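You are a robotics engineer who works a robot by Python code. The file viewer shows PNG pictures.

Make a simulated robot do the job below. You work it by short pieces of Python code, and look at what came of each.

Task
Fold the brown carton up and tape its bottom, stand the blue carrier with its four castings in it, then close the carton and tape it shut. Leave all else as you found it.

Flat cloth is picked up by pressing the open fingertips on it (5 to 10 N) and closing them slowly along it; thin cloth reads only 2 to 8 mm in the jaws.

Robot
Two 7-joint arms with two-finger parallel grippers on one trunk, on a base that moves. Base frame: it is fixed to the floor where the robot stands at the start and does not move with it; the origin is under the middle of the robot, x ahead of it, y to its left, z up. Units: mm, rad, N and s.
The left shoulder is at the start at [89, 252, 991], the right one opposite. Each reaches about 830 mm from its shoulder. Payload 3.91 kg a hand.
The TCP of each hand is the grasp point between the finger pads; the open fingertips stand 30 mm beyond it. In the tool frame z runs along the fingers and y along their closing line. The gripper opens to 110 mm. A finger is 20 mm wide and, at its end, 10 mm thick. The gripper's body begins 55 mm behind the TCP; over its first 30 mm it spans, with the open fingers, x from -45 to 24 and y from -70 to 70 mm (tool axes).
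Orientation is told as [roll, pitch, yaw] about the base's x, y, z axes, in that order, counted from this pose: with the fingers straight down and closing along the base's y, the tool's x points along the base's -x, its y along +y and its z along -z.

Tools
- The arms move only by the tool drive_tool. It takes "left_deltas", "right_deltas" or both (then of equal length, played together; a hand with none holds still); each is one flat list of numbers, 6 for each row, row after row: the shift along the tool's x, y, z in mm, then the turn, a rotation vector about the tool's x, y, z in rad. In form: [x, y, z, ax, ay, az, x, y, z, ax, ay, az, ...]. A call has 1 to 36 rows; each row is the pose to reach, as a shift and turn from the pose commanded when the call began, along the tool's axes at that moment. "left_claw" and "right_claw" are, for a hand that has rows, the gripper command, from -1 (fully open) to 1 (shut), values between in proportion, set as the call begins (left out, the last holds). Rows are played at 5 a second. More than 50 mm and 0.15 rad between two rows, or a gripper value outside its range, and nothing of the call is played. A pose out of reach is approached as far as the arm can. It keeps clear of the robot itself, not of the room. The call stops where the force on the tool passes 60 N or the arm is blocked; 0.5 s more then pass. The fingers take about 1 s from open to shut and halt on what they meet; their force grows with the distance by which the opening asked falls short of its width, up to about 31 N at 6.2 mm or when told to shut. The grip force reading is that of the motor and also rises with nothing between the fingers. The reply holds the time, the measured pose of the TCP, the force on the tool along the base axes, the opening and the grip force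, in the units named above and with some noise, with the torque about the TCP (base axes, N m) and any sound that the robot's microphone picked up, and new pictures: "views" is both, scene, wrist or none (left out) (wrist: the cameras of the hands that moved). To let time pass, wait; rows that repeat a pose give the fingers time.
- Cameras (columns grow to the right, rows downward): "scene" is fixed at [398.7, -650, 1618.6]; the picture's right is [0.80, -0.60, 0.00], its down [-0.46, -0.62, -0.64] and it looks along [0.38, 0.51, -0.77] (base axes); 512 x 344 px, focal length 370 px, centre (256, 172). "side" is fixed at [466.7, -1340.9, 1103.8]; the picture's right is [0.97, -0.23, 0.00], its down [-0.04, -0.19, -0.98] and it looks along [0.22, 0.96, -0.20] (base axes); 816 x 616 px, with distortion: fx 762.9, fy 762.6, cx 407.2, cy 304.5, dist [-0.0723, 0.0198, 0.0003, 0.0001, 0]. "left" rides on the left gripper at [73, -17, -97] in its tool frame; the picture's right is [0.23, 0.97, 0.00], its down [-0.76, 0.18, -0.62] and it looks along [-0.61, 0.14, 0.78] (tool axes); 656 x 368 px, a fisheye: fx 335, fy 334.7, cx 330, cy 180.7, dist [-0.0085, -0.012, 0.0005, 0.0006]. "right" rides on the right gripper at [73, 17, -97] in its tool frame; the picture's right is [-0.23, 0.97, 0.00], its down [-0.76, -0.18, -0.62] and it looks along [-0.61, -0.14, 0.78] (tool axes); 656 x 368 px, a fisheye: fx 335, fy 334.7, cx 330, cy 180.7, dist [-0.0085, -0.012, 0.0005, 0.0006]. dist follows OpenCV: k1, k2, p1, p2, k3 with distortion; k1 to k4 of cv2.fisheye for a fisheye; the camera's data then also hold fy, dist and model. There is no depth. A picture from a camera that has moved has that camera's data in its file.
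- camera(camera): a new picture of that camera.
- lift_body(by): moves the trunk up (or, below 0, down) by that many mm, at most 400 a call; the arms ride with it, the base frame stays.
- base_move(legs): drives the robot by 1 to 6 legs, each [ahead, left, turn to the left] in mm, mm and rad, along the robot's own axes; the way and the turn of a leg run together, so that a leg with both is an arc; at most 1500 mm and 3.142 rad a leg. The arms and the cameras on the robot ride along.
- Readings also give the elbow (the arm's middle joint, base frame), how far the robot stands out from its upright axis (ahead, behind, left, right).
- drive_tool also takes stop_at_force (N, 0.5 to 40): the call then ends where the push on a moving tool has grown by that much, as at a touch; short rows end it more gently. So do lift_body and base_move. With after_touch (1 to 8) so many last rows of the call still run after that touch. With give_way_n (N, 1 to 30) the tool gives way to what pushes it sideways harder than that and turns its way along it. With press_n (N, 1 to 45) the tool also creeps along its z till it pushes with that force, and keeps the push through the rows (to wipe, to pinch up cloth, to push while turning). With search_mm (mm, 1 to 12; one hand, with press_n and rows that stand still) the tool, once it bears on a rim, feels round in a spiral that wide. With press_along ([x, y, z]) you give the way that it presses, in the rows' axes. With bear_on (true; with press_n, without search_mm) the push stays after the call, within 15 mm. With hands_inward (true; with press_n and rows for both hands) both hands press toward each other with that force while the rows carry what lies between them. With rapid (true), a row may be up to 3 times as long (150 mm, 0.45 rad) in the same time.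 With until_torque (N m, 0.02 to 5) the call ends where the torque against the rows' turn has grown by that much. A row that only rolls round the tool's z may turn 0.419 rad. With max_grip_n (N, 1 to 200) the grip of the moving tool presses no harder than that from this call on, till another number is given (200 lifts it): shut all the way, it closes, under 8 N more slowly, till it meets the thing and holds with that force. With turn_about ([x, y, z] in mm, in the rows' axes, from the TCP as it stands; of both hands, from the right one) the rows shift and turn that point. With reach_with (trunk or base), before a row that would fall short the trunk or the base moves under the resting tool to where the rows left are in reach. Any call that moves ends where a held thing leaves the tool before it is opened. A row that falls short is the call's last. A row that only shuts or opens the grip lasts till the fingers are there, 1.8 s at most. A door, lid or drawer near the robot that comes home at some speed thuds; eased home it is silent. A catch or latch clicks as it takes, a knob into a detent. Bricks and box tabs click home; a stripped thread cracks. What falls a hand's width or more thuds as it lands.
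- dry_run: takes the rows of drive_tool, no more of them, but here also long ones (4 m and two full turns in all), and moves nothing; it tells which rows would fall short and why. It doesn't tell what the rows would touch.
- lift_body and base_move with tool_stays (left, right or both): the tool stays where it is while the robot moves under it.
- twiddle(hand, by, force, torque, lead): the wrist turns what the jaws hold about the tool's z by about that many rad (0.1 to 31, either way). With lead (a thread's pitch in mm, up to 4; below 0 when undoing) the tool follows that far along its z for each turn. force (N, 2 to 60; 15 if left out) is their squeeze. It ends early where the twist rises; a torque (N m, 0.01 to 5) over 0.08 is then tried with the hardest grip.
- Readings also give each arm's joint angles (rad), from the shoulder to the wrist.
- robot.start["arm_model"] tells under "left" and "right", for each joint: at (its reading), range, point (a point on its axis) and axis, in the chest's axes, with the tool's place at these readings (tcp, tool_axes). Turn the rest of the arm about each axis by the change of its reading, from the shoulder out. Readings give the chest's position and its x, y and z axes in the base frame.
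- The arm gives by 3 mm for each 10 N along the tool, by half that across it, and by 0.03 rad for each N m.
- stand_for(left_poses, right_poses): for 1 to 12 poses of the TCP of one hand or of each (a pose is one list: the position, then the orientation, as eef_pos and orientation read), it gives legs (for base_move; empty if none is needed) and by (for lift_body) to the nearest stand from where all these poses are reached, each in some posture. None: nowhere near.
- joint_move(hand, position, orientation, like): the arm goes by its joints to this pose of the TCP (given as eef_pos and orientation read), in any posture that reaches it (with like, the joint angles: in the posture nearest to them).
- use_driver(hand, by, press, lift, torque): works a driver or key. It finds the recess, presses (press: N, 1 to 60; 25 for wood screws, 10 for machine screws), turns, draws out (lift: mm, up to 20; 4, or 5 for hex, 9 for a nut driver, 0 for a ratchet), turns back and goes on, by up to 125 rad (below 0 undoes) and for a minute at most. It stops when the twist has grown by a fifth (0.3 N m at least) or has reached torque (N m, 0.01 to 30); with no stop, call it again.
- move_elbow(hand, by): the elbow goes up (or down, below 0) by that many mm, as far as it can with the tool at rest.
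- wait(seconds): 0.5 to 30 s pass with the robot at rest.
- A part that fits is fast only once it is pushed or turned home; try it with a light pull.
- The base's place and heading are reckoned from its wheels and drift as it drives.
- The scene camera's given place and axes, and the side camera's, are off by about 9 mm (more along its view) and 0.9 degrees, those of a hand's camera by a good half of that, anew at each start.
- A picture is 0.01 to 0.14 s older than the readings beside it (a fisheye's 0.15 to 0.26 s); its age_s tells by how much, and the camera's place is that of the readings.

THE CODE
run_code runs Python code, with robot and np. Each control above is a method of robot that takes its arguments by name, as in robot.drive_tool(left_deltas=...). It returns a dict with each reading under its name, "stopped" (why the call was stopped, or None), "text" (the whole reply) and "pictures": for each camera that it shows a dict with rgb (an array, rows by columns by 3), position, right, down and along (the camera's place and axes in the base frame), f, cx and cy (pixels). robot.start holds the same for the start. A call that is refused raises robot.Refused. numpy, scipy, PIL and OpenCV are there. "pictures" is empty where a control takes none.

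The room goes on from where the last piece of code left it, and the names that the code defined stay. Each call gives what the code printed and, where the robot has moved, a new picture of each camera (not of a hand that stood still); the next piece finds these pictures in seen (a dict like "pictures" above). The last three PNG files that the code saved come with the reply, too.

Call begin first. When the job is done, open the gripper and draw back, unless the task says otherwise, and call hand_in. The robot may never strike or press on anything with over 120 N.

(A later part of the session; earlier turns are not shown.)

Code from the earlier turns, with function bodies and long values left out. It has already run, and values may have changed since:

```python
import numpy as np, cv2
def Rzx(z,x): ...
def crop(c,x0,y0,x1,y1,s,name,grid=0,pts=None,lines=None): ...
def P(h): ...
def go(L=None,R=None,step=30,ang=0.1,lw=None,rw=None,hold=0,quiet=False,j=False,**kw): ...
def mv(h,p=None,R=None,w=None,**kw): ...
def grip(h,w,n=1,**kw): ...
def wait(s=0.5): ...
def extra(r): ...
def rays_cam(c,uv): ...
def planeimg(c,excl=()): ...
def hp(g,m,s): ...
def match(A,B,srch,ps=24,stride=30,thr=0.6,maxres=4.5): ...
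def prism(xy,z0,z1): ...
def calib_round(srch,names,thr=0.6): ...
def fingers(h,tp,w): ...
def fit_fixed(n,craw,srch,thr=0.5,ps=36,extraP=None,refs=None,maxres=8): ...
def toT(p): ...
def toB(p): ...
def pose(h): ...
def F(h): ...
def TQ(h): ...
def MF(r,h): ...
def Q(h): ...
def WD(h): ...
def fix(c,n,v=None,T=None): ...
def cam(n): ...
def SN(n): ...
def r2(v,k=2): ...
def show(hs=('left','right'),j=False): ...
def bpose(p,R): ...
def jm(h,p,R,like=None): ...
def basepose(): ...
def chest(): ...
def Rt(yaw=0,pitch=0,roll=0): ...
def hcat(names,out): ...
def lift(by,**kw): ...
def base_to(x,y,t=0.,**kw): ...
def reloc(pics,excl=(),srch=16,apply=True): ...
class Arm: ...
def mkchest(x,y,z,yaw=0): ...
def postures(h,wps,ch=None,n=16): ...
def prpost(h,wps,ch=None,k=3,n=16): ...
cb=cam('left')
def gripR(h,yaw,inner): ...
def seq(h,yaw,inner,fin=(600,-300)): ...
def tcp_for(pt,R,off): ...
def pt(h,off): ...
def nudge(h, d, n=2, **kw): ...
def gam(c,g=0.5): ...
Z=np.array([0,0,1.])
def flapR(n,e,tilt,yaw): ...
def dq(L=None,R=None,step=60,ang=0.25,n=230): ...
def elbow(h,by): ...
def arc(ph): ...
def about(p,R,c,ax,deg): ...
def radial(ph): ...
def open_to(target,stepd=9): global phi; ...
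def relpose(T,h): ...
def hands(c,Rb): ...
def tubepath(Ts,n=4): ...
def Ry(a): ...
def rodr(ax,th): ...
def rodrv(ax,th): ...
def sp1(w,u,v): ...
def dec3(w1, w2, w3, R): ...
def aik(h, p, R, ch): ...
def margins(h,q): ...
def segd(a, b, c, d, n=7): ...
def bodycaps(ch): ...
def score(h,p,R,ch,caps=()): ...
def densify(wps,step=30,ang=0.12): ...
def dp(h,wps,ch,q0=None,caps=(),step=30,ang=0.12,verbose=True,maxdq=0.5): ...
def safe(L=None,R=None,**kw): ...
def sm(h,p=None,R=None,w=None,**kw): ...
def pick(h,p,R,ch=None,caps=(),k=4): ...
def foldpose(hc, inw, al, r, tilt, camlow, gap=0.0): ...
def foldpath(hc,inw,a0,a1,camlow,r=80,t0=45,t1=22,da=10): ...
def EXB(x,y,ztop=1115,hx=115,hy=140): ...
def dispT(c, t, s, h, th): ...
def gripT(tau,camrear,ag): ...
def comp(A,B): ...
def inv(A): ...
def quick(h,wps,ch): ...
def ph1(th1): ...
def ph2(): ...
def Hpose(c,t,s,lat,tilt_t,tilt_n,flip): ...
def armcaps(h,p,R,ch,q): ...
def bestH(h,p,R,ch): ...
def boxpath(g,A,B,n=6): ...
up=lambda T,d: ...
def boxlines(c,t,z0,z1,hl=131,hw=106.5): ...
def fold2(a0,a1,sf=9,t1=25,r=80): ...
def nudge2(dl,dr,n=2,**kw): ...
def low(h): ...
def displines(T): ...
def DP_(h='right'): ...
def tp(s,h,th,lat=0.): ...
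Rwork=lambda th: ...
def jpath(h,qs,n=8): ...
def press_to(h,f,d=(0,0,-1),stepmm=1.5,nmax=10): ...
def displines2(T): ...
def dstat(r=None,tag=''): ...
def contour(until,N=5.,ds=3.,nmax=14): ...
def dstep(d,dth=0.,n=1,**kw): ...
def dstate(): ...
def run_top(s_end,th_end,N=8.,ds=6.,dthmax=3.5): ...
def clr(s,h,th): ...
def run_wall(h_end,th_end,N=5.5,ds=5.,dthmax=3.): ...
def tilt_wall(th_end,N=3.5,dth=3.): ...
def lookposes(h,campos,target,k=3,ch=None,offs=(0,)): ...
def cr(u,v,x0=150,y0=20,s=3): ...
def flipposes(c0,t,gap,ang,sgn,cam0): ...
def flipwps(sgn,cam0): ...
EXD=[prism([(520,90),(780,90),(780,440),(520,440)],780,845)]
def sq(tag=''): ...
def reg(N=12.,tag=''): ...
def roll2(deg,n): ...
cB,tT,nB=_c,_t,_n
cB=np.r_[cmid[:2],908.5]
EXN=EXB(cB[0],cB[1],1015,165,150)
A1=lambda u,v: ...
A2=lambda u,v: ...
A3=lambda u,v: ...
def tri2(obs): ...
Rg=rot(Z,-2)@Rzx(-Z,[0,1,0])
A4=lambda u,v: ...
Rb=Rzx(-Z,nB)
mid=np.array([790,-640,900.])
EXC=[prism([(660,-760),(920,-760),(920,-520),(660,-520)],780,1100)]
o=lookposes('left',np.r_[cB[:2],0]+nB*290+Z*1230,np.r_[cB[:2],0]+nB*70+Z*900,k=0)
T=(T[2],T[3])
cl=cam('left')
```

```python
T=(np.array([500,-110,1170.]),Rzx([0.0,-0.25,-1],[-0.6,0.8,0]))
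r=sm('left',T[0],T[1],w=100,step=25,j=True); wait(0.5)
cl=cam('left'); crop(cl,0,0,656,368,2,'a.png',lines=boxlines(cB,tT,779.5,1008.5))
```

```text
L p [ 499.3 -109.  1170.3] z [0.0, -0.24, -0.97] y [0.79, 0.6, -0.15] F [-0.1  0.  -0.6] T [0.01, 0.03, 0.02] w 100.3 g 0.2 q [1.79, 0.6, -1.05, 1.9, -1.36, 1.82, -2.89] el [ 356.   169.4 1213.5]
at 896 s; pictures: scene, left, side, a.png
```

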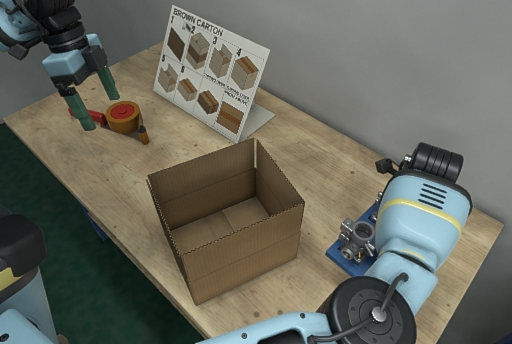

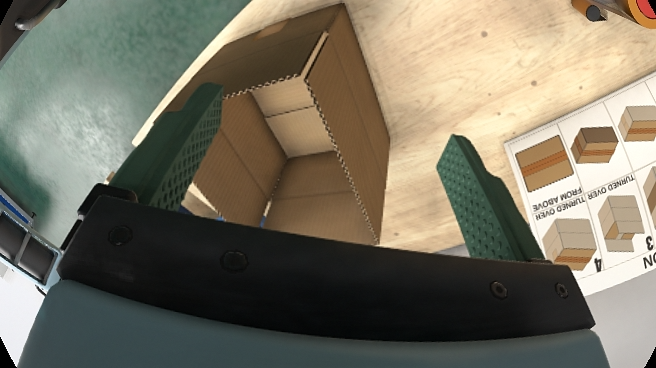

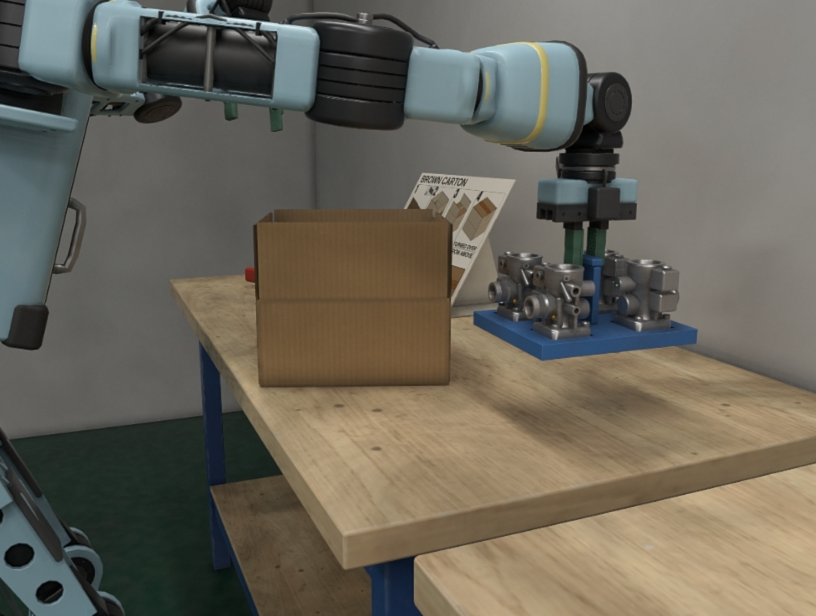

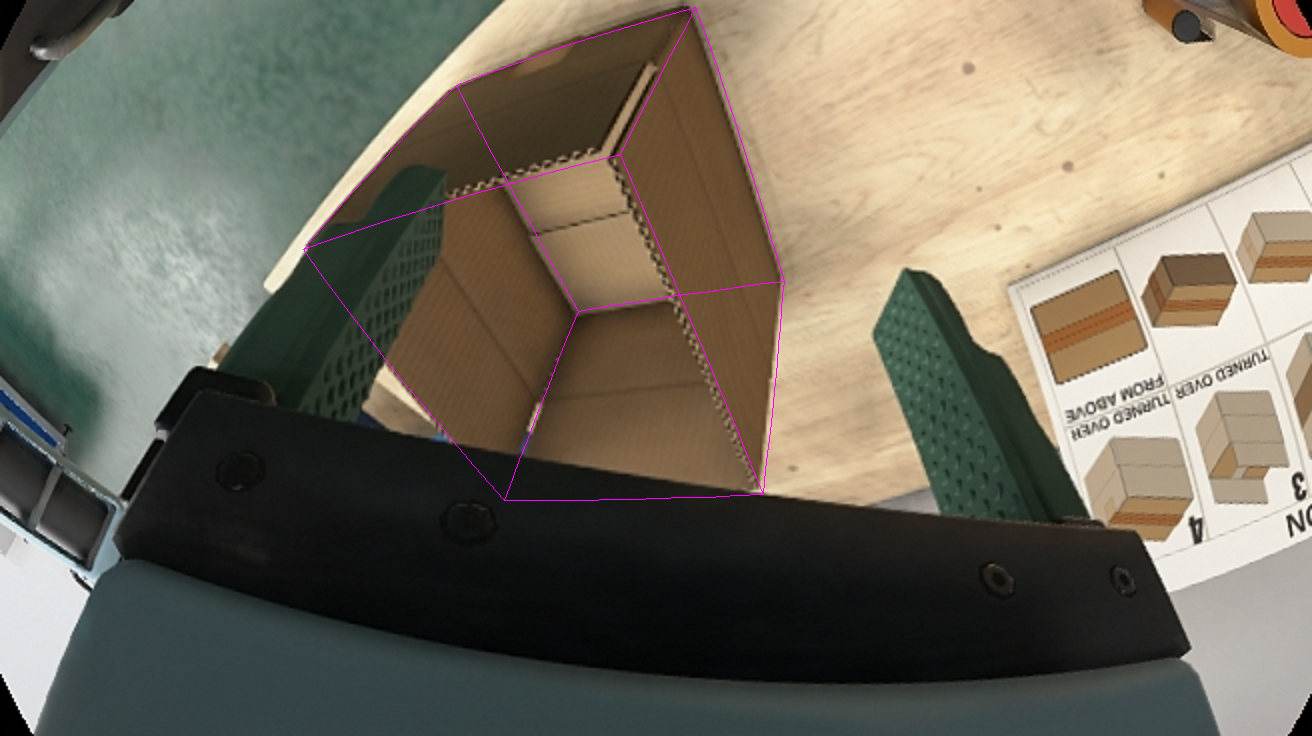

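```python
pin=np.r_[cB[:2],0]-nB*3
r=sm('right',[(np.array([775,-640,1130.]),Rg),(pin+Z*1130,Rb)],step=11,ang=0.04,j=True); rr=wait(1.0); print(MF(rr,'right'))
def carlines(T=None):
    p,R=T or pose('right'); c=p+R[:,2]*86.5; return boxlines(c,R[:,1]*[1,1,0],c[2],c[2]+16,104,87.5)
cl=cam('left'); crop(cl,0,0,656,368,2,'a.png',lines=boxlines(cB,tT,779.5,1008.5)+carlines())
cs=cam('side'); crop(cs,220,60,500,300,4,'b.png')
```

```text
R p [ 594.2 -332.7 1131.5] z [-0.0, -0.0, -1.0] y [0.94, -0.34, -0.0] F [ -0.2   0.  -11.4] T [0.01, 0.01, -0.01] w 15.5 g 31.0 q [1.97, 0.51, -1.4, 1.7, -1.44, 1.78, 0.17] el [ 510.9 -622.8 1253.2]
[ -0.3  -0.2 -10.5]
at 908 s; pictures: scene, right, side, a.png, b.png
```

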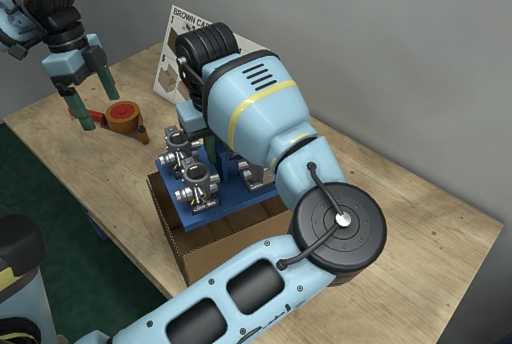

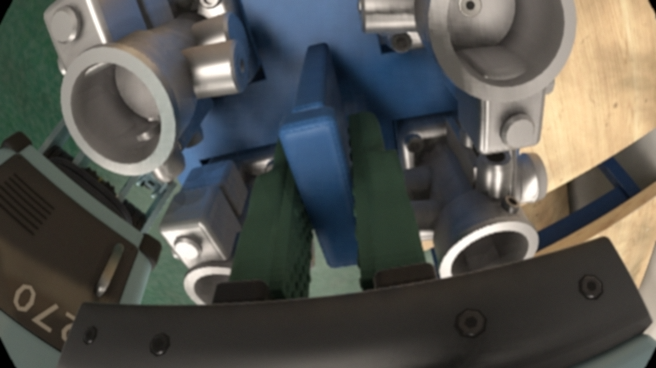

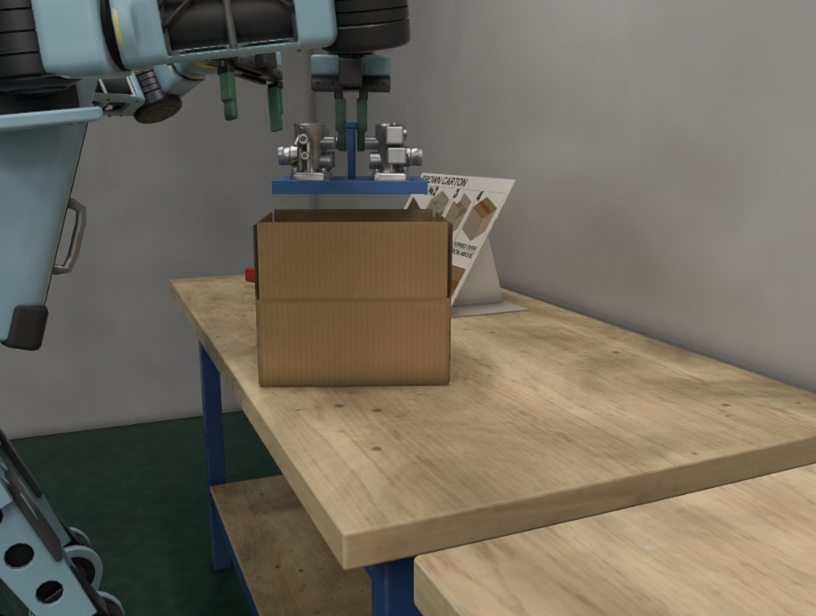

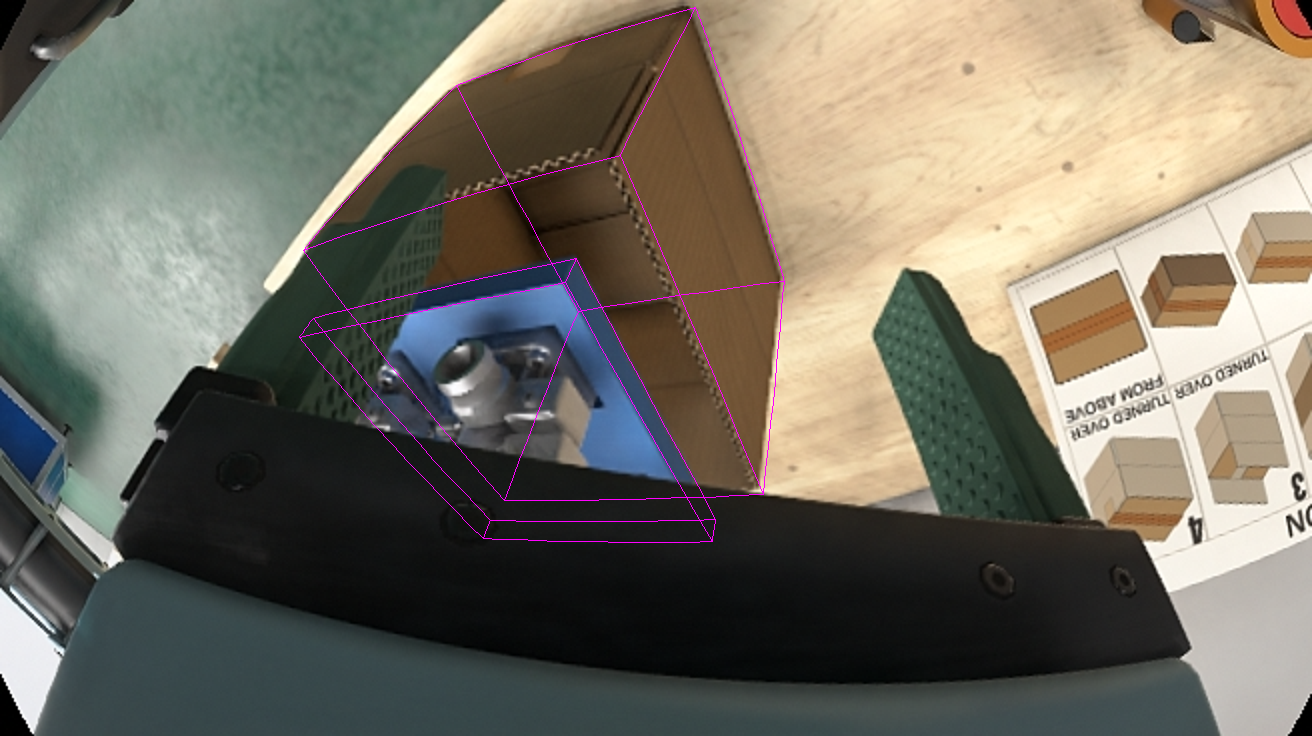

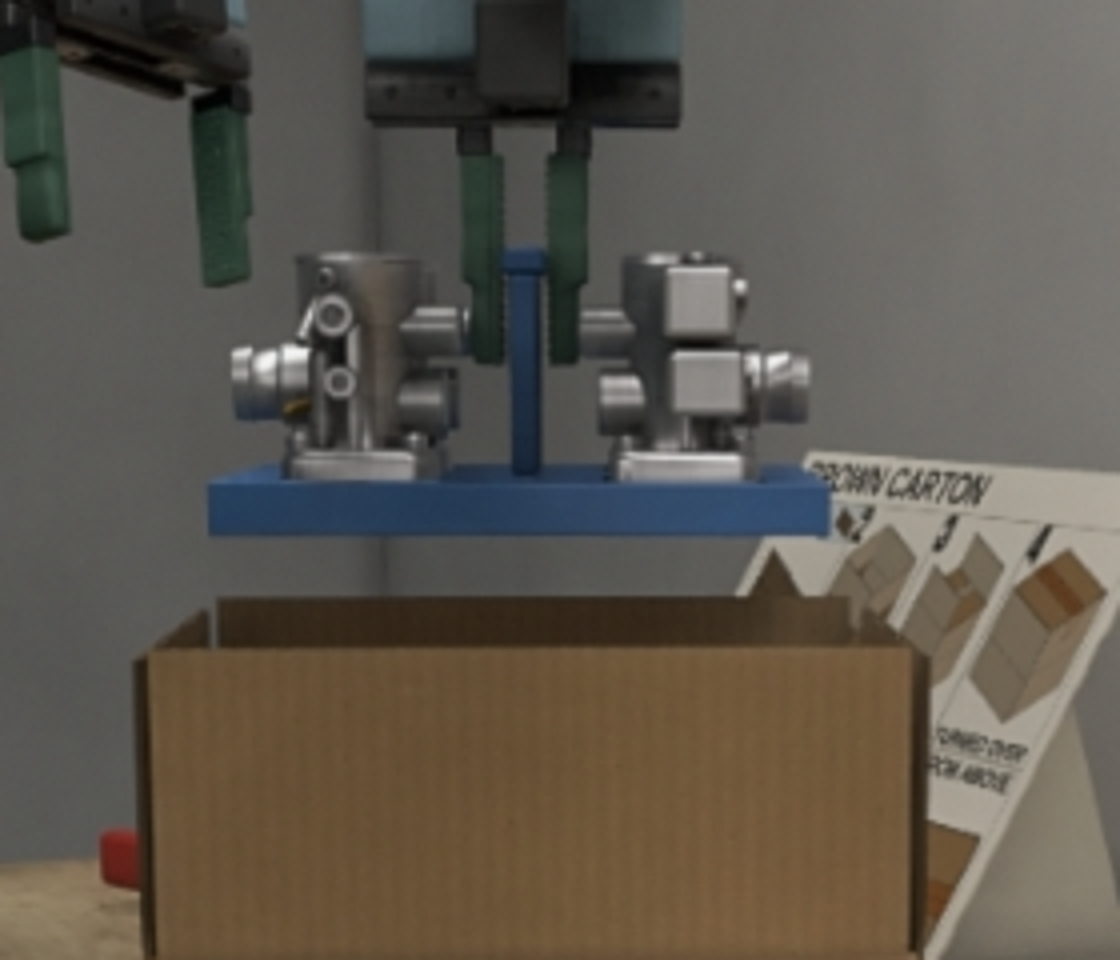

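```python
r=sm('right',pin+Z*1050,Rb,step=5,stop_at_force=4,j=True)
if not r['stopped']: r=sm('right',pin+Z*965,Rb,step=5,stop_at_force=4,j=True)
cl=cam('left'); crop(cl,100,0,500,280,3,'a.png')
```

```text
R p [ 596.9 -335.8 1047.7] z [-0.0, -0.0, -1.0] y [0.94, -0.35, -0.0] F [  0.5  -0.3 -11.1] T [-0.0, -0.02, -0.03] w 15.5 g 30.9 q [1.84, 0.54, -1.48, 1.75, -1.57, 1.65, 0.17] el [ 510.7 -633.5 1218.7]
R p [ 595.6 -333.9  966.8] z [-0.0, 0.01, -1.0] y [0.94, -0.35, -0.0] F [ -0.7   0.2 -10.8] T [0.01, -0.0, 0.04] w 15.5 g 31.5 q [1.71, 0.54, -1.56, 1.74, -1.71, 1.53, 0.17] el [ 508.1 -632.3 1169.5]
at 915 s; pictures: scene, right, side, a.png
```

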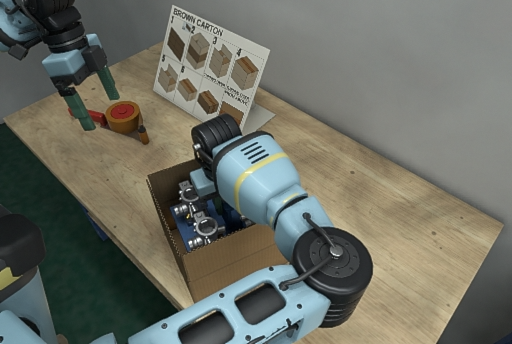

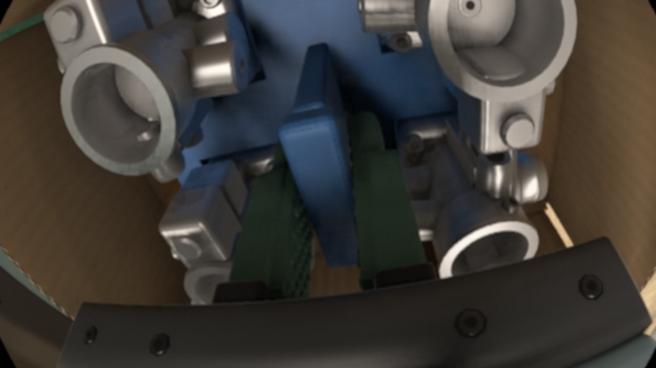

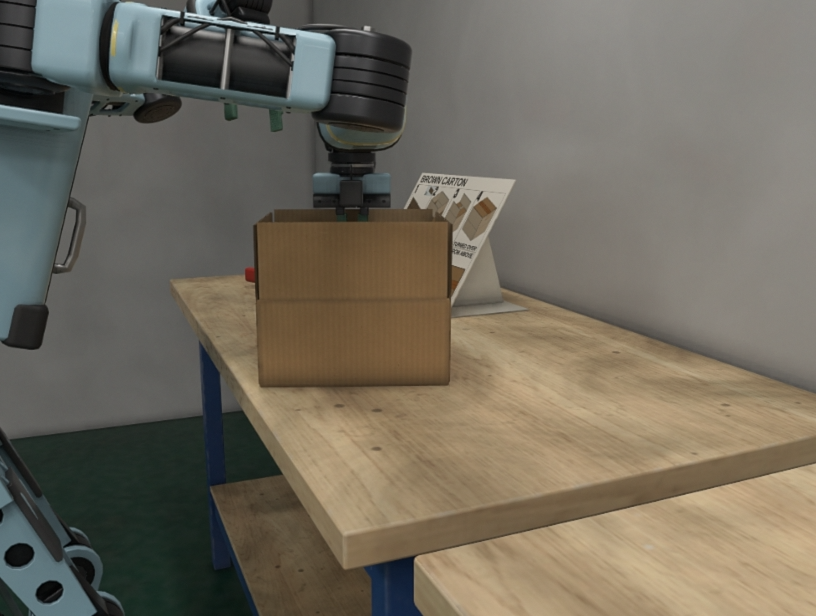

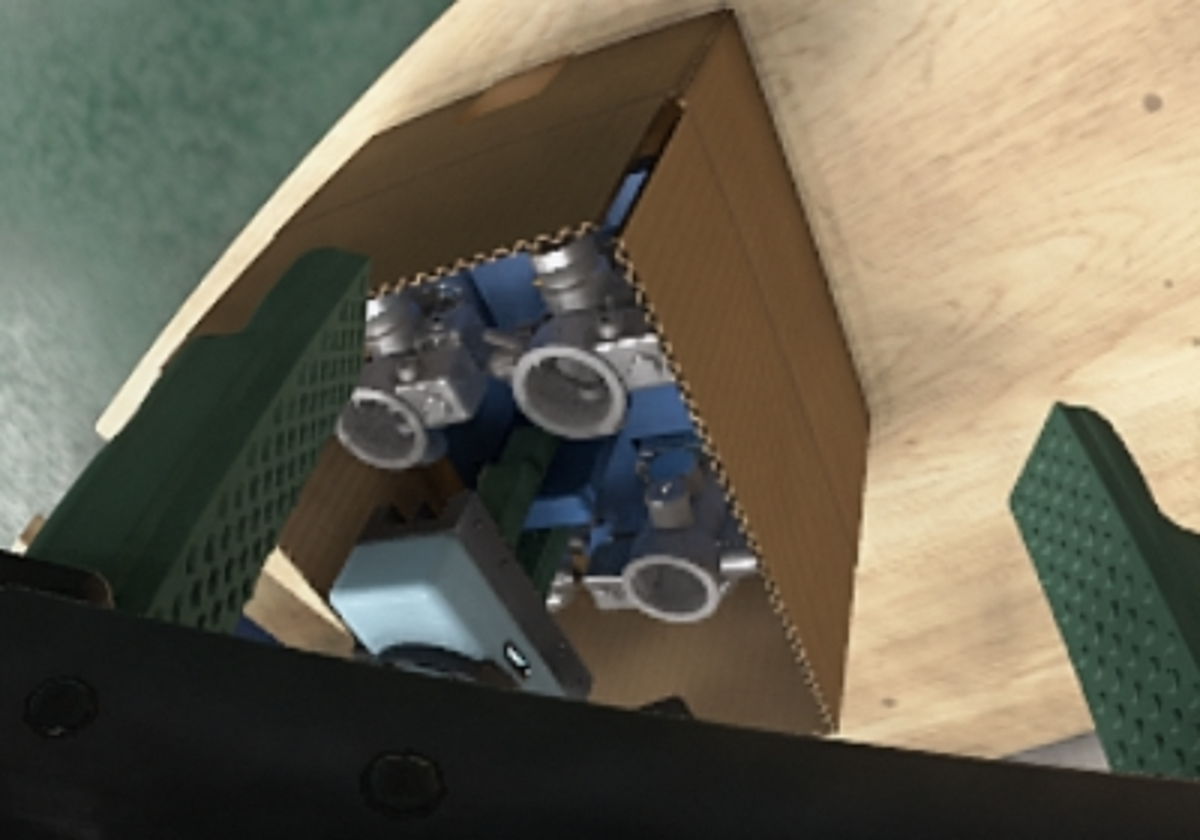

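```python
elbow('right',110)
r=sm('right',pin+Z*915,Rb,step=4,stop_at_force=3.5,j=True)
cl=cam('left'); crop(cl,100,0,500,280,3,'a.png')
```

```text
R p [ 594.  -333.5  966.3] z [-0.0, 0.01, -1.0] y [0.94, -0.35, -0.0] F [ -0.8  -0.9 -11.2] T [-0.0, -0.01, -0.02] w 15.5 g 31.6 q [2.14, 0.43, -2.13, 1.74, -1.37, 1.1, 0.16] el [ 511.4 -599.6 1290.6]
R p [ 596.4 -334.4  915.4] z [0.01, -0.0, -1.0] y [0.94, -0.34, 0.01] F [ -0.8  -0.3 -11.2] T [-0.01, 0.0, 0.02] w 15.5 g 30.5 q [2.04, 0.4, -2.17, 1.7, -1.46, 1.04, 0.17] el [ 515.9 -592.8 1261.7]
at 920 s; pictures: scene, right, side, a.png
```

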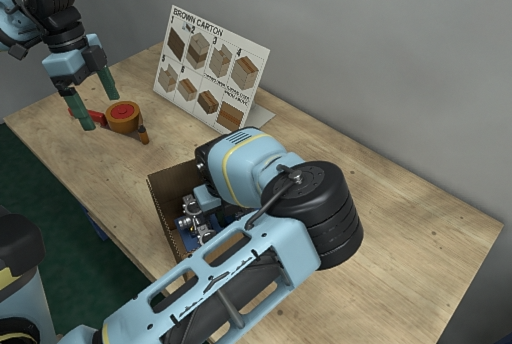

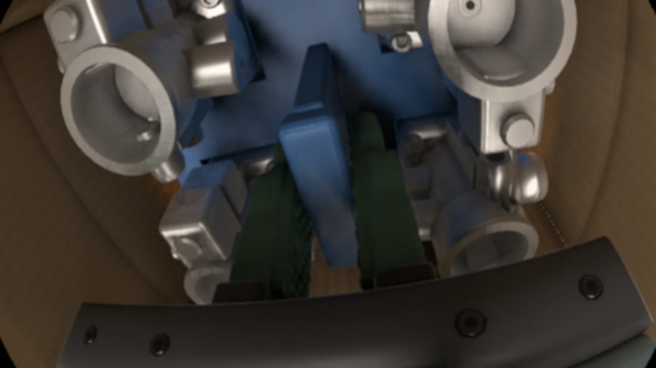

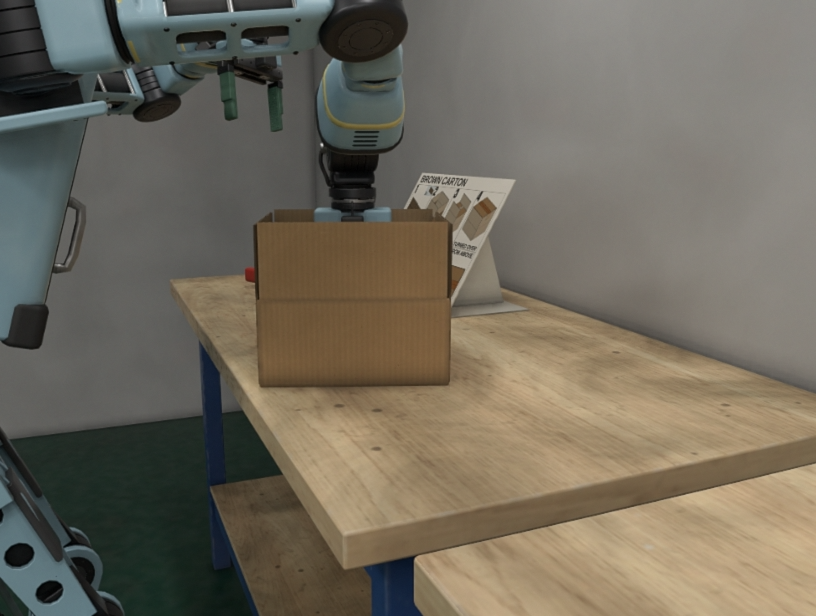

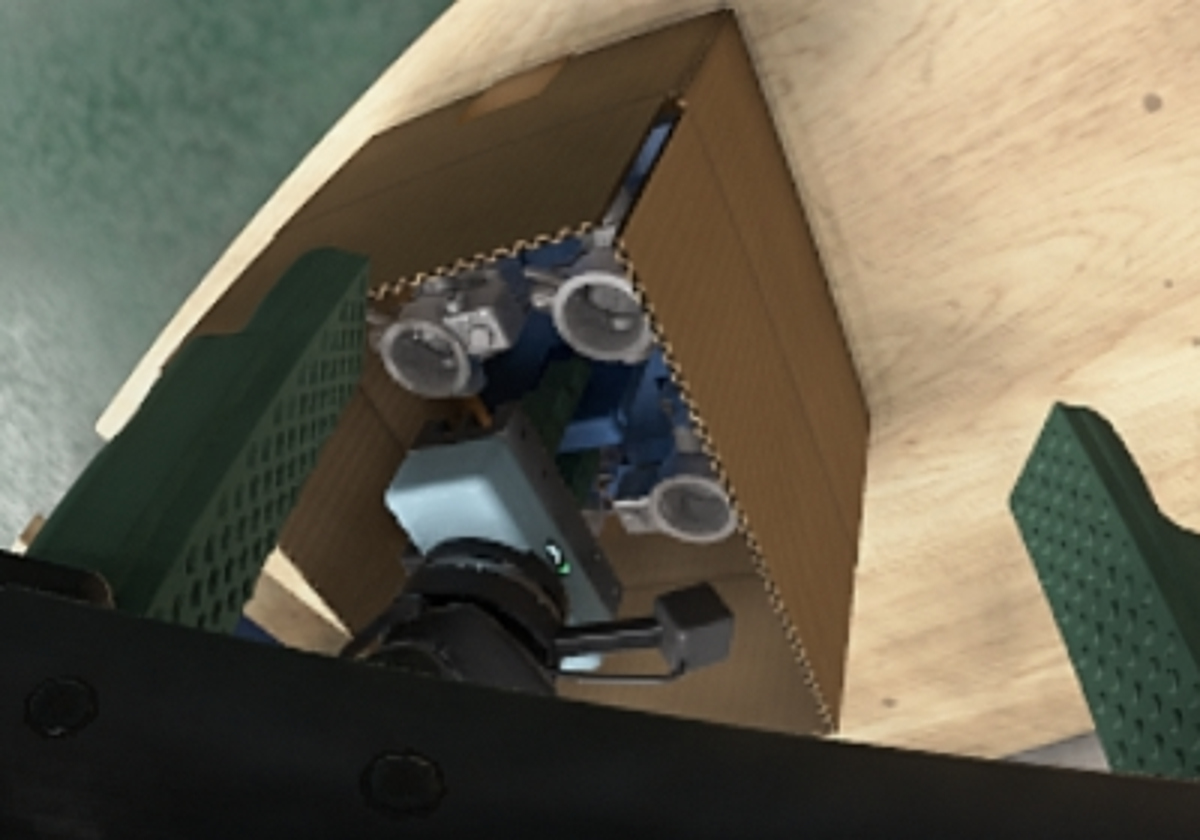

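```python
r=sm('right',pin+Z*886,Rb,step=4,stop_at_force=3.5)
if not r['stopped']: r=mv('right',pin+Z*866,Rb,step=1.2,stop_at_force=5)
for k in range(8):
    rr=wait(0.6); f=MF(rr,'right'); print(P('right'),f,TQ('right').round(2).tolist())
    if f[2]>-1.0: break
    nudge('right',-Z*min(1.5,max(0.6,-f[2]*0.25)),1)
```

```text
R p [ 594.1 -333.8  885. ] z [-0.0, 0.01, -1.0] y [0.94, -0.34, -0.0] F [ -0.5  -0.4 -10.5] T [-0.02, 0.0, 0.01] w 15.5 g 30.7
  >> stopped in row 13 (right hand): the force on the tool changed by as much as was asked; the commanded pose now lies on the row's line, as far along as the tool got
R p [ 596.  -335.5  874.2] z [0.0, 0.0, -1.0] y [0.94, -0.34, 0.0] F [-0.3  0.6 -9.1] T [0.06, 0.1, -0.04] w 15.5 g 31.2
[ 596.  -335.5  874.2] [-0.6  0.2 -8.2] [-0.05, -0.04, -0.07]
[ 595.9 -335.3  874.2] [ 0.8 -1.7 -6. ] [-0.03, 0.0, 0.01]
[ 595.9 -335.3  874.2] [ 0.2 -1.1 -2.8] [-0.08, 0.15, 0.08]
[ 595.9 -335.3  874.2] [-0.2 -0.6  0.1] [-0.03, -0.23, -0.04]
at 928 s; pictures: scene, right, side
```

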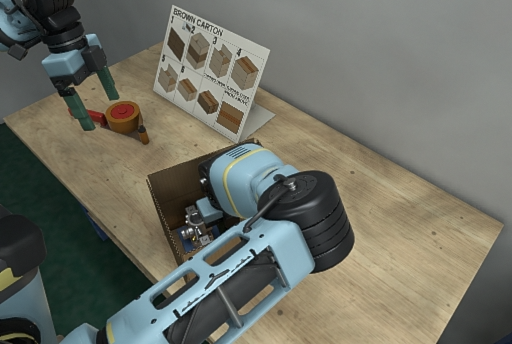

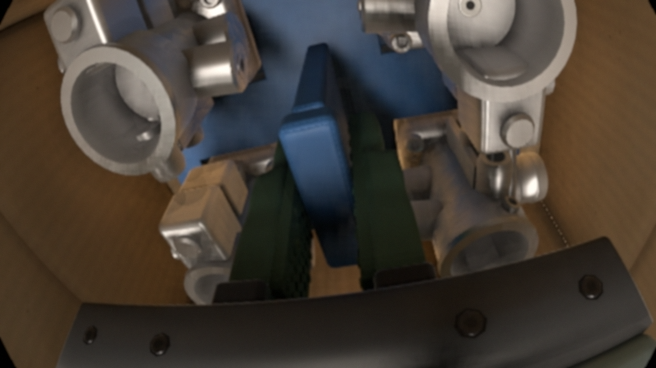

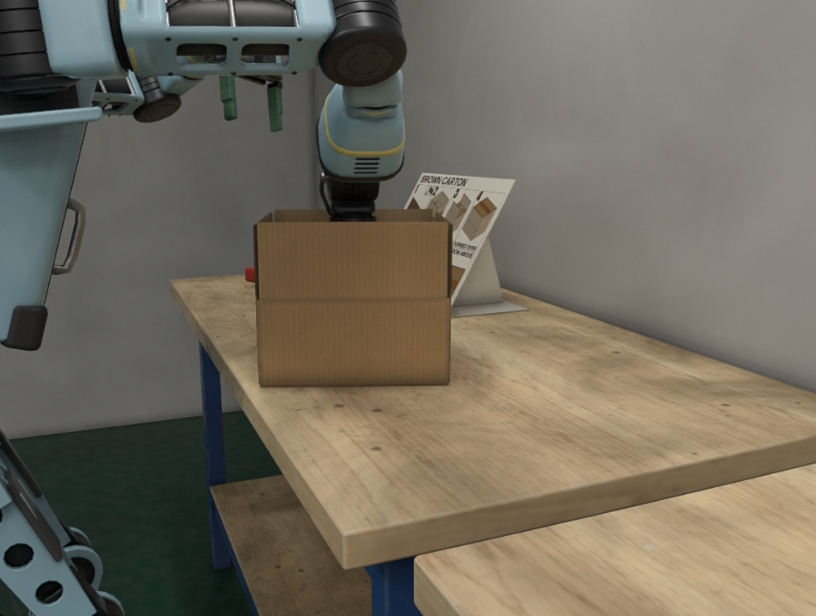

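```python
grip('right',22,3); grip('right',32,3); wait(0.5)
p0=P('right')
r=mv('right',p0+Z*50,Rb,step=5,stop_at_force=4)
wait(0.4); ca=cam('right')
if not r['stopped']: r=sm('right',p0+Z*190,Rb,step=15,w=None,j=True)
wait(0.4); cb=cam('right'); crop(cb,100,0,560,280,2.6,'a.png',lines=boxlines(cB,tT,779.5,1008.5))
cl=cam('left'); crop(cl,100,0,500,280,3,'b.png')
```

```text
R p [ 594.8 -337.   875. ] z [-0.0, -0.0, -1.0] y [0.94, -0.34, -0.0] F [-0.3 -0.4  1.3] T [-0.01, 0.01, -0.01] w 21.5 g 0.0
R p [ 594.8 -337.1  874.8] z [-0.0, -0.0, -1.0] y [0.94, -0.34, -0.0] F [ 0.2 -0.6  0.3] T [0.01, -0.02, -0.02] w 31.6 g 0.1
R p [ 596.5 -335.   918.8] z [-0.0, -0.0, -1.0] y [0.94, -0.34, -0.0] F [-0.2 -0.2  0.1] T [0.03, 0.02, -0.04] w 31.6 g 0.0
  !! right off by 6.6 mm 0.004 rad
Traceback (most recent call last):
  File "code165", line 4, in <module>
    wait(0.4); ca=cam('right')
    ~~~~^^^^^
Refused: 0.4 is not a number from 0.5 to 30
at 934 s; pictures: scene, right, side
```

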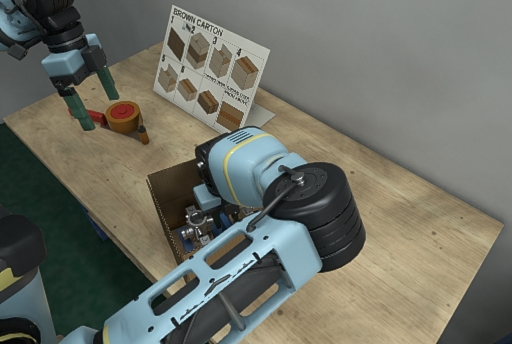

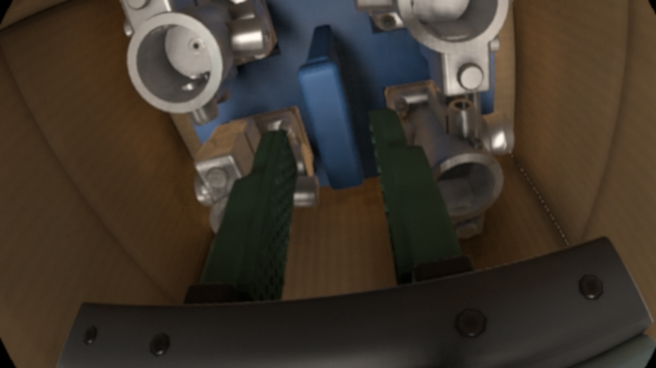

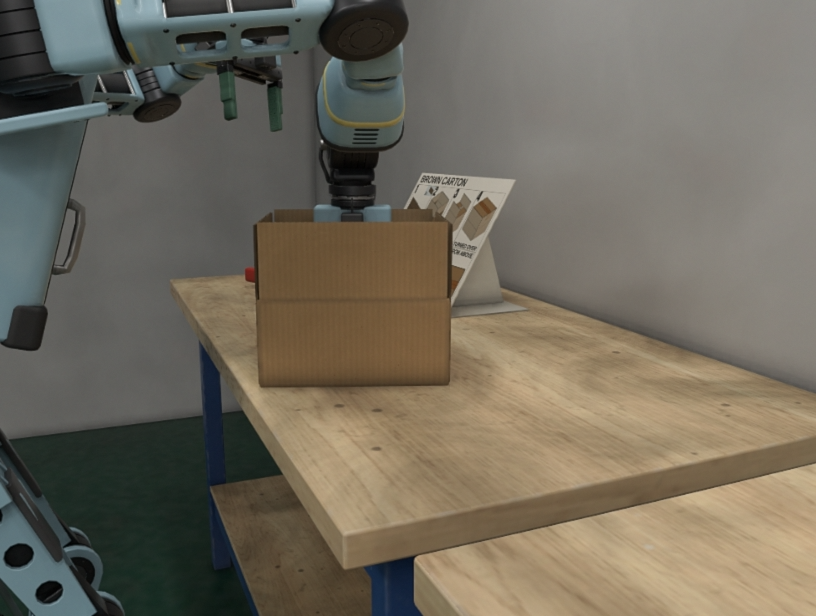

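```python
r=sm('right',[(pin+Z*1075,Rb)],step=15,j=True)
r=sm('right',[(pin+Z*1100+nB*110,Rb)],w=100,step=20); wait(0.5)
cb=cam('right'); crop(cb,100,0,560,280,2.6,'a.png',lines=boxlines(cB,tT,779.5,1008.5))
```

```text
R p [ 592.2 -332.9 1076.3] z [0.0, -0.0, -1.0] y [0.94, -0.34, 0.0] F [-0.5 -1.2 -0.4] T [0.01, 0.01, -0.01] w 31.6 g 0.1 q [2.3, 0.47, -2.01, 1.75, -1.22, 1.29, 0.1] el [ 489.4 -617.  1342. ]
R p [ 634.8 -232.3 1102. ] z [0.0, -0.0, -1.0] y [0.94, -0.34, 0.0] F [ 0.4 -0.6  0. ] T [-0.01, 0.01, 0.01] w 99.7 g 0.0
at 940 s; pictures: scene, right, side, a.png
```

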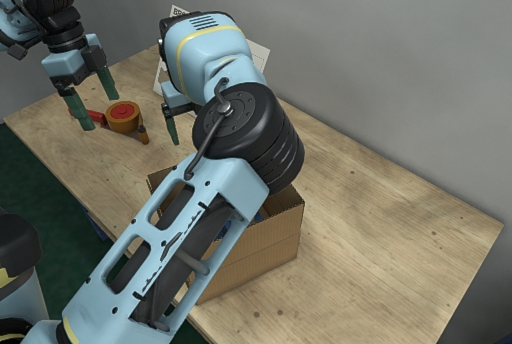

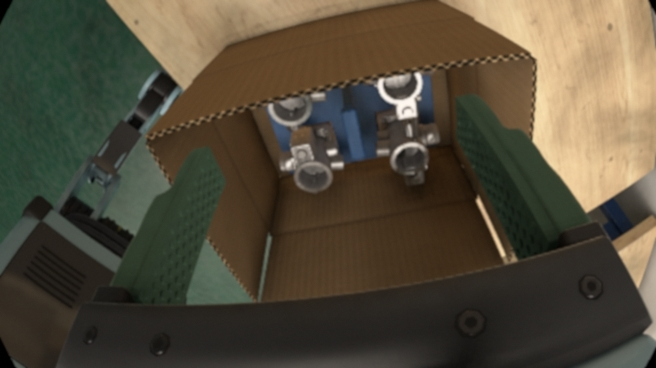

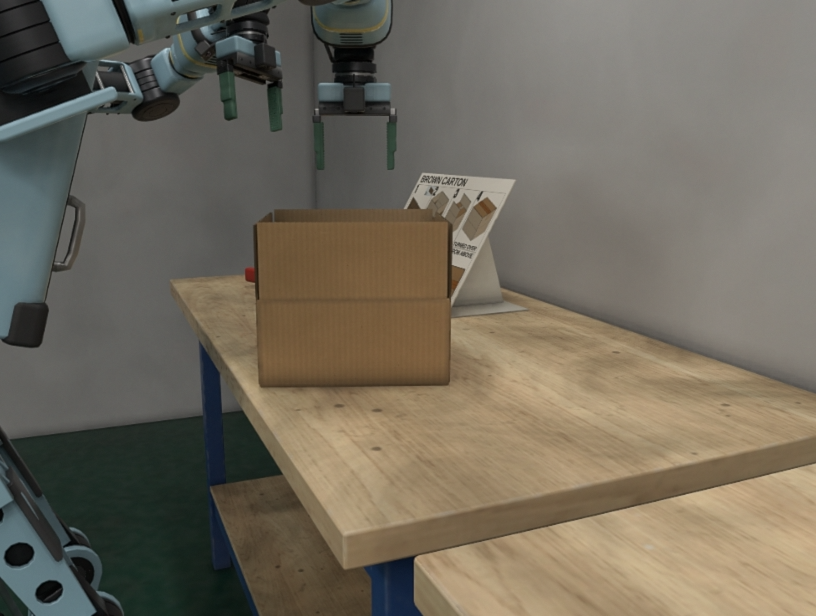

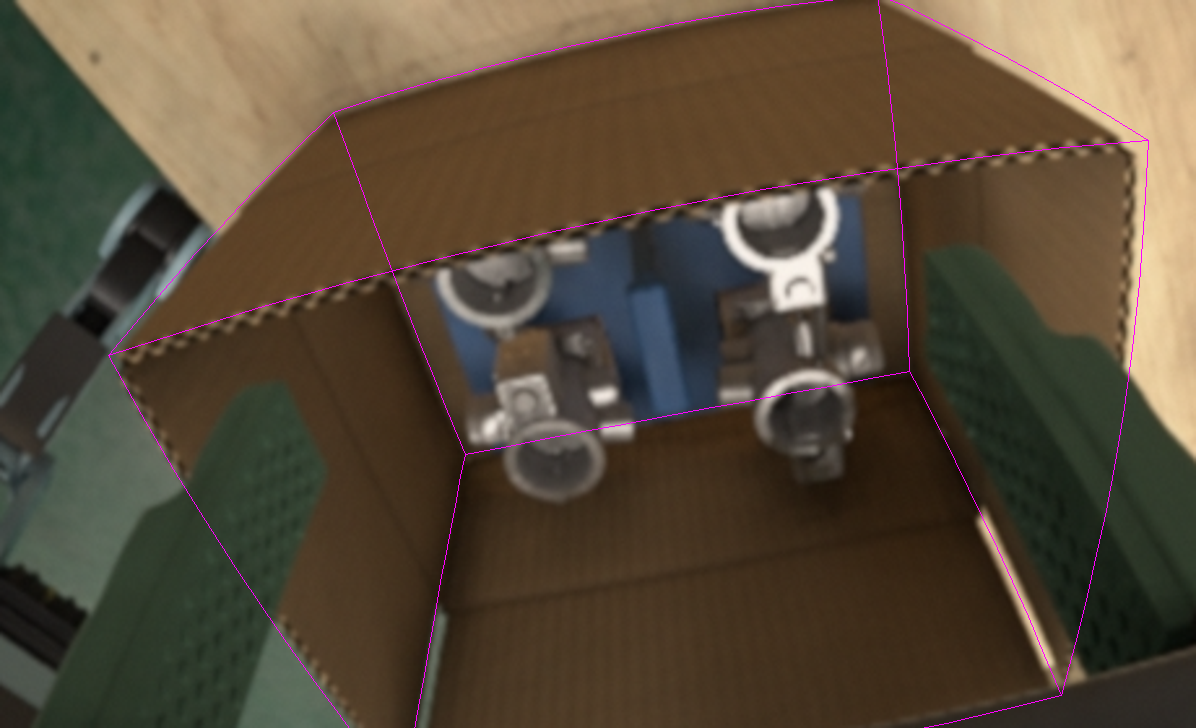

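```python
ZS=779.5+124.0; ZL=ZS+3
def hinges():
    c=np.r_[cB[:2],0]
    return dict(near=(c+tT*129.5+Z*ZS,-tT),far=(c-tT*129.5+Z*ZS,tT),left=(c+nB*106+Z*ZL,-nB),right=(c-nB*106+Z*ZL,nB))
HG=hinges()
def fp(name,a0,a1,cl,t0,t1,r=80,gap0=15):
    hc,iw=HG[name]; T=foldpose(hc,iw,a0,r,np.interp(a0,[0,110],[t0,t1]),cl,gap0)
    return [up(T,60),T]+foldpath(hc,iw,a0,a1,cl,r=r,t0=t0,t1=t1,da=25)
for (bx,by,yaw,z) in ((108,-298,10,1223),(130,-170,-20,1200),(130,-250,-10,1200),(140,-330,0,1200),(140,-330,0,1236)):
    ch=mkchest(bx,by,z,yaw); out=[]
    for h,nm in (('left','near'),('right','far'),('right','near'),('left','far')):
        out.append('%s-%s '%(h[0],nm)+'/'.join('%.2f'%dp(h,fp(nm,0,100,cl,15,15),ch,verbose=False,step=60,ang=0.3)[0] for cl in (1,-1)))
    for h,nm in (('left','left'),('right','right')):
        out.append('%s-%s '%(h[0],nm)+'%.2f'%dp(h,fp(nm,0,100,1,40,25),ch,verbose=False,step=60,ang=0.3)[0])
    print(bx,by,yaw,z,' | '.join(out))
```

```text
108 -298 10 1223 l-near 0.32/0.32 | r-far 0.40/0.40 | r-near 0.32/0.32 | l-far -9.00/-9.00 | l-left 0.45 | r-right 0.22
130 -170 -20 1200 l-near 0.04/0.04 | r-far -9.00/-9.00 | r-near 0.03/0.03 | l-far -9.00/-9.00 | l-left 0.72 | r-right 0.72
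130 -250 -10 1200 l-near -0.05/-0.05 | r-far -9.00/-9.00 | r-near -0.05/-0.05 | l-far -9.00/-9.00 | l-left 0.75 | r-right 0.45
140 -330 0 1200 l-near -0.05/-0.05 | r-far 0.30/0.30 | r-near -0.05/-0.05 | l-far -9.00/-9.00 | l-left 0.75 | r-right 0.21
140 -330 0 1236 l-near 0.12/0.12 | r-far -9.00/-9.00 | r-near 0.35/0.35 | l-far -9.00/-9.00 | l-left 0.77 | r-right 0.27
at 940 s; pictures: none, as the robot has not moved
```

```python
WL=fp('near',0,100,1,18,15,r=78); WR=fp('far',0,100,1,15,15,r=78)
r=sm('right',[(np.r_[WR[0][0][:2],1100.],WR[0][1])],w=70,step=25,j=True)
r=sm('left',[(np.r_[WL[0][0][:2],1100.],WL[0][1])],w=70,step=25,j=True)
r=safe(L=WL[1],R=WR[1],step=10,stop_at_force=4,j=True)
```

```text
R p [ 747.2 -389.7 1097.8] z [-0.25, 0.1, -0.96] y [-0.34, -0.94, -0.01] F [0.3 0.5 0.4] T [0.02, 0.01, -0.02] w 69.9 g 0.1 q [2.12, 0.25, -2.09, 0.69, -0.85, 1.66, 0.88] el [ 515.6 -541.1 1291.1]
L p [ 440.4 -275.9 1100.6] z [0.29, -0.11, -0.95] y [0.35, 0.94, -0.0] F [ 0.   0.3 -0.9] T [0.02, -0.01, -0.02] w 70.5 g 0.0 q [1.85, 0.18, -1.35, 2.14, -1.78, 1.7, -1.76] el [ 421.2   46.  1218.8]
L p [ 443.  -274.  1009.1] z [0.29, -0.1, -0.95] y [0.34, 0.94, 0.01] F [-0.4 -0.  -0.3] T [0.01, 0.02, -0.01] w 70.5 g 0.0 q [1.71, 0.21, -1.54, 2.15, -2.0, 1.6, -1.75] el [ 416.8   51.2 1171. ]
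R p [ 749.1 -388.3 1009.5] z [-0.24, 0.09, -0.97] y [-0.34, -0.94, -0.0] F [-0.8 -1.   0.2] T [-0.0, -0.01, 0.03] w 69.9 g 0.1 q [2.0, 0.25, -2.14, 0.71, -0.86, 1.51, 0.86] el [ 521.5 -539.7 1248.7]
at 950 s; pictures: scene, right, left, side
```

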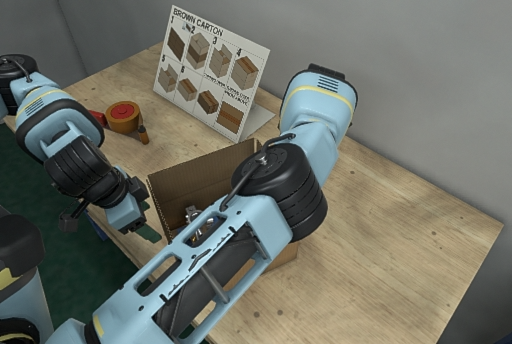

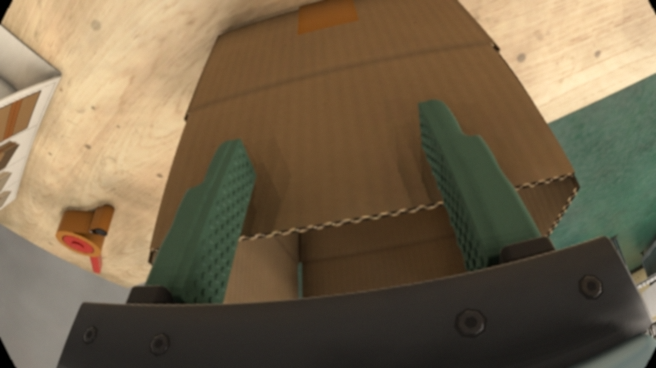

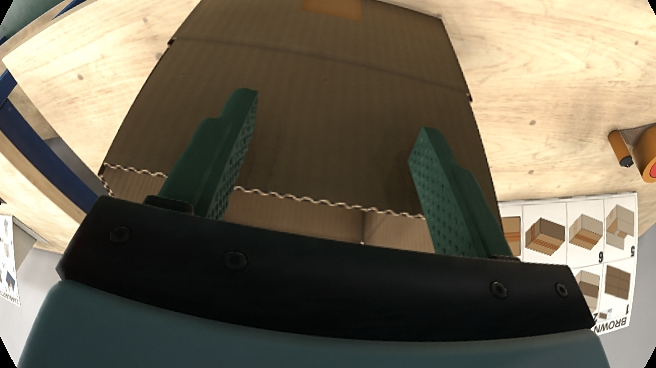

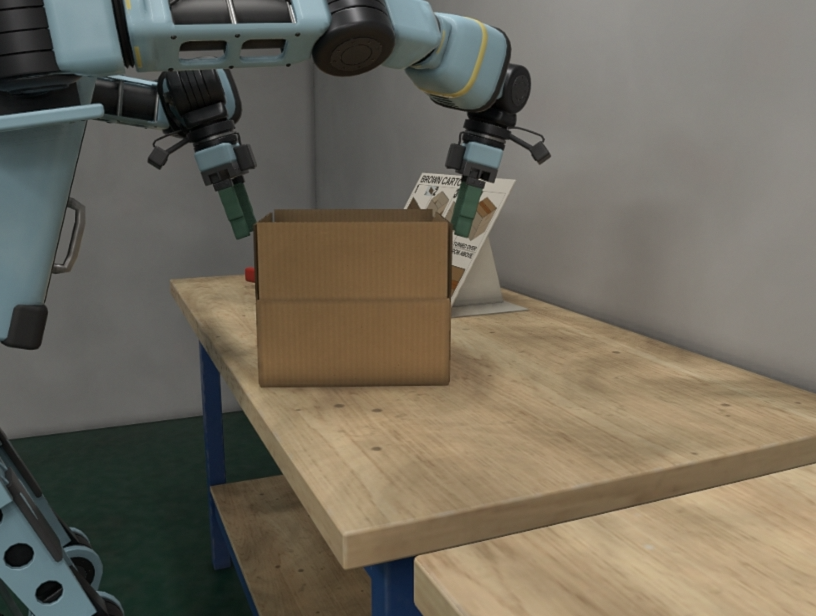

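```python
def foldLR(nl,nr,a0,a1,tl,tr,r=78,sf=10,cl=(1,1)):
    L=foldpath(*HG[nl],a0,a1,cl[0],r=r,t0=tl[0],t1=tl[1],da=5) if nl else None
    R_=foldpath(*HG[nr],a0,a1,cl[1],r=r,t0=tr[0],t1=tr[1],da=5) if nr else None
    t=dq(L=L,R=R_,step=40,ang=0.14,n=400)
    if 'every row' not in t: print('NOT RUN',t); return False
    rr_=go(L=L,R=R_,step=7,stop_at_force=sf,quiet=True); rr=wait(0.6)
    f=lambda h:np.array([MF(rr,h)@tT,MF(rr,h)@nB,MF(rr,h)[2]])
    print(a1,'L',f('left'),'R',f('right'),'low',round(low('left'),1),round(low('right'),1)); return not rr_['stopped']
ok=foldLR('near','far',0,35,(18,18),(15,18)) and foldLR('near','far',35,70,(18,18),(15,18))
```

```text
35 L [ 4.1 -0.2 -0. ] R [-4.   0.8  0.2] low 970.8 970.0
70 L [2.2 0.9 2.4] R [-2.8 -0.9  2.2] low 927.7 927.9
at 959 s; pictures: scene, right, left, side
```

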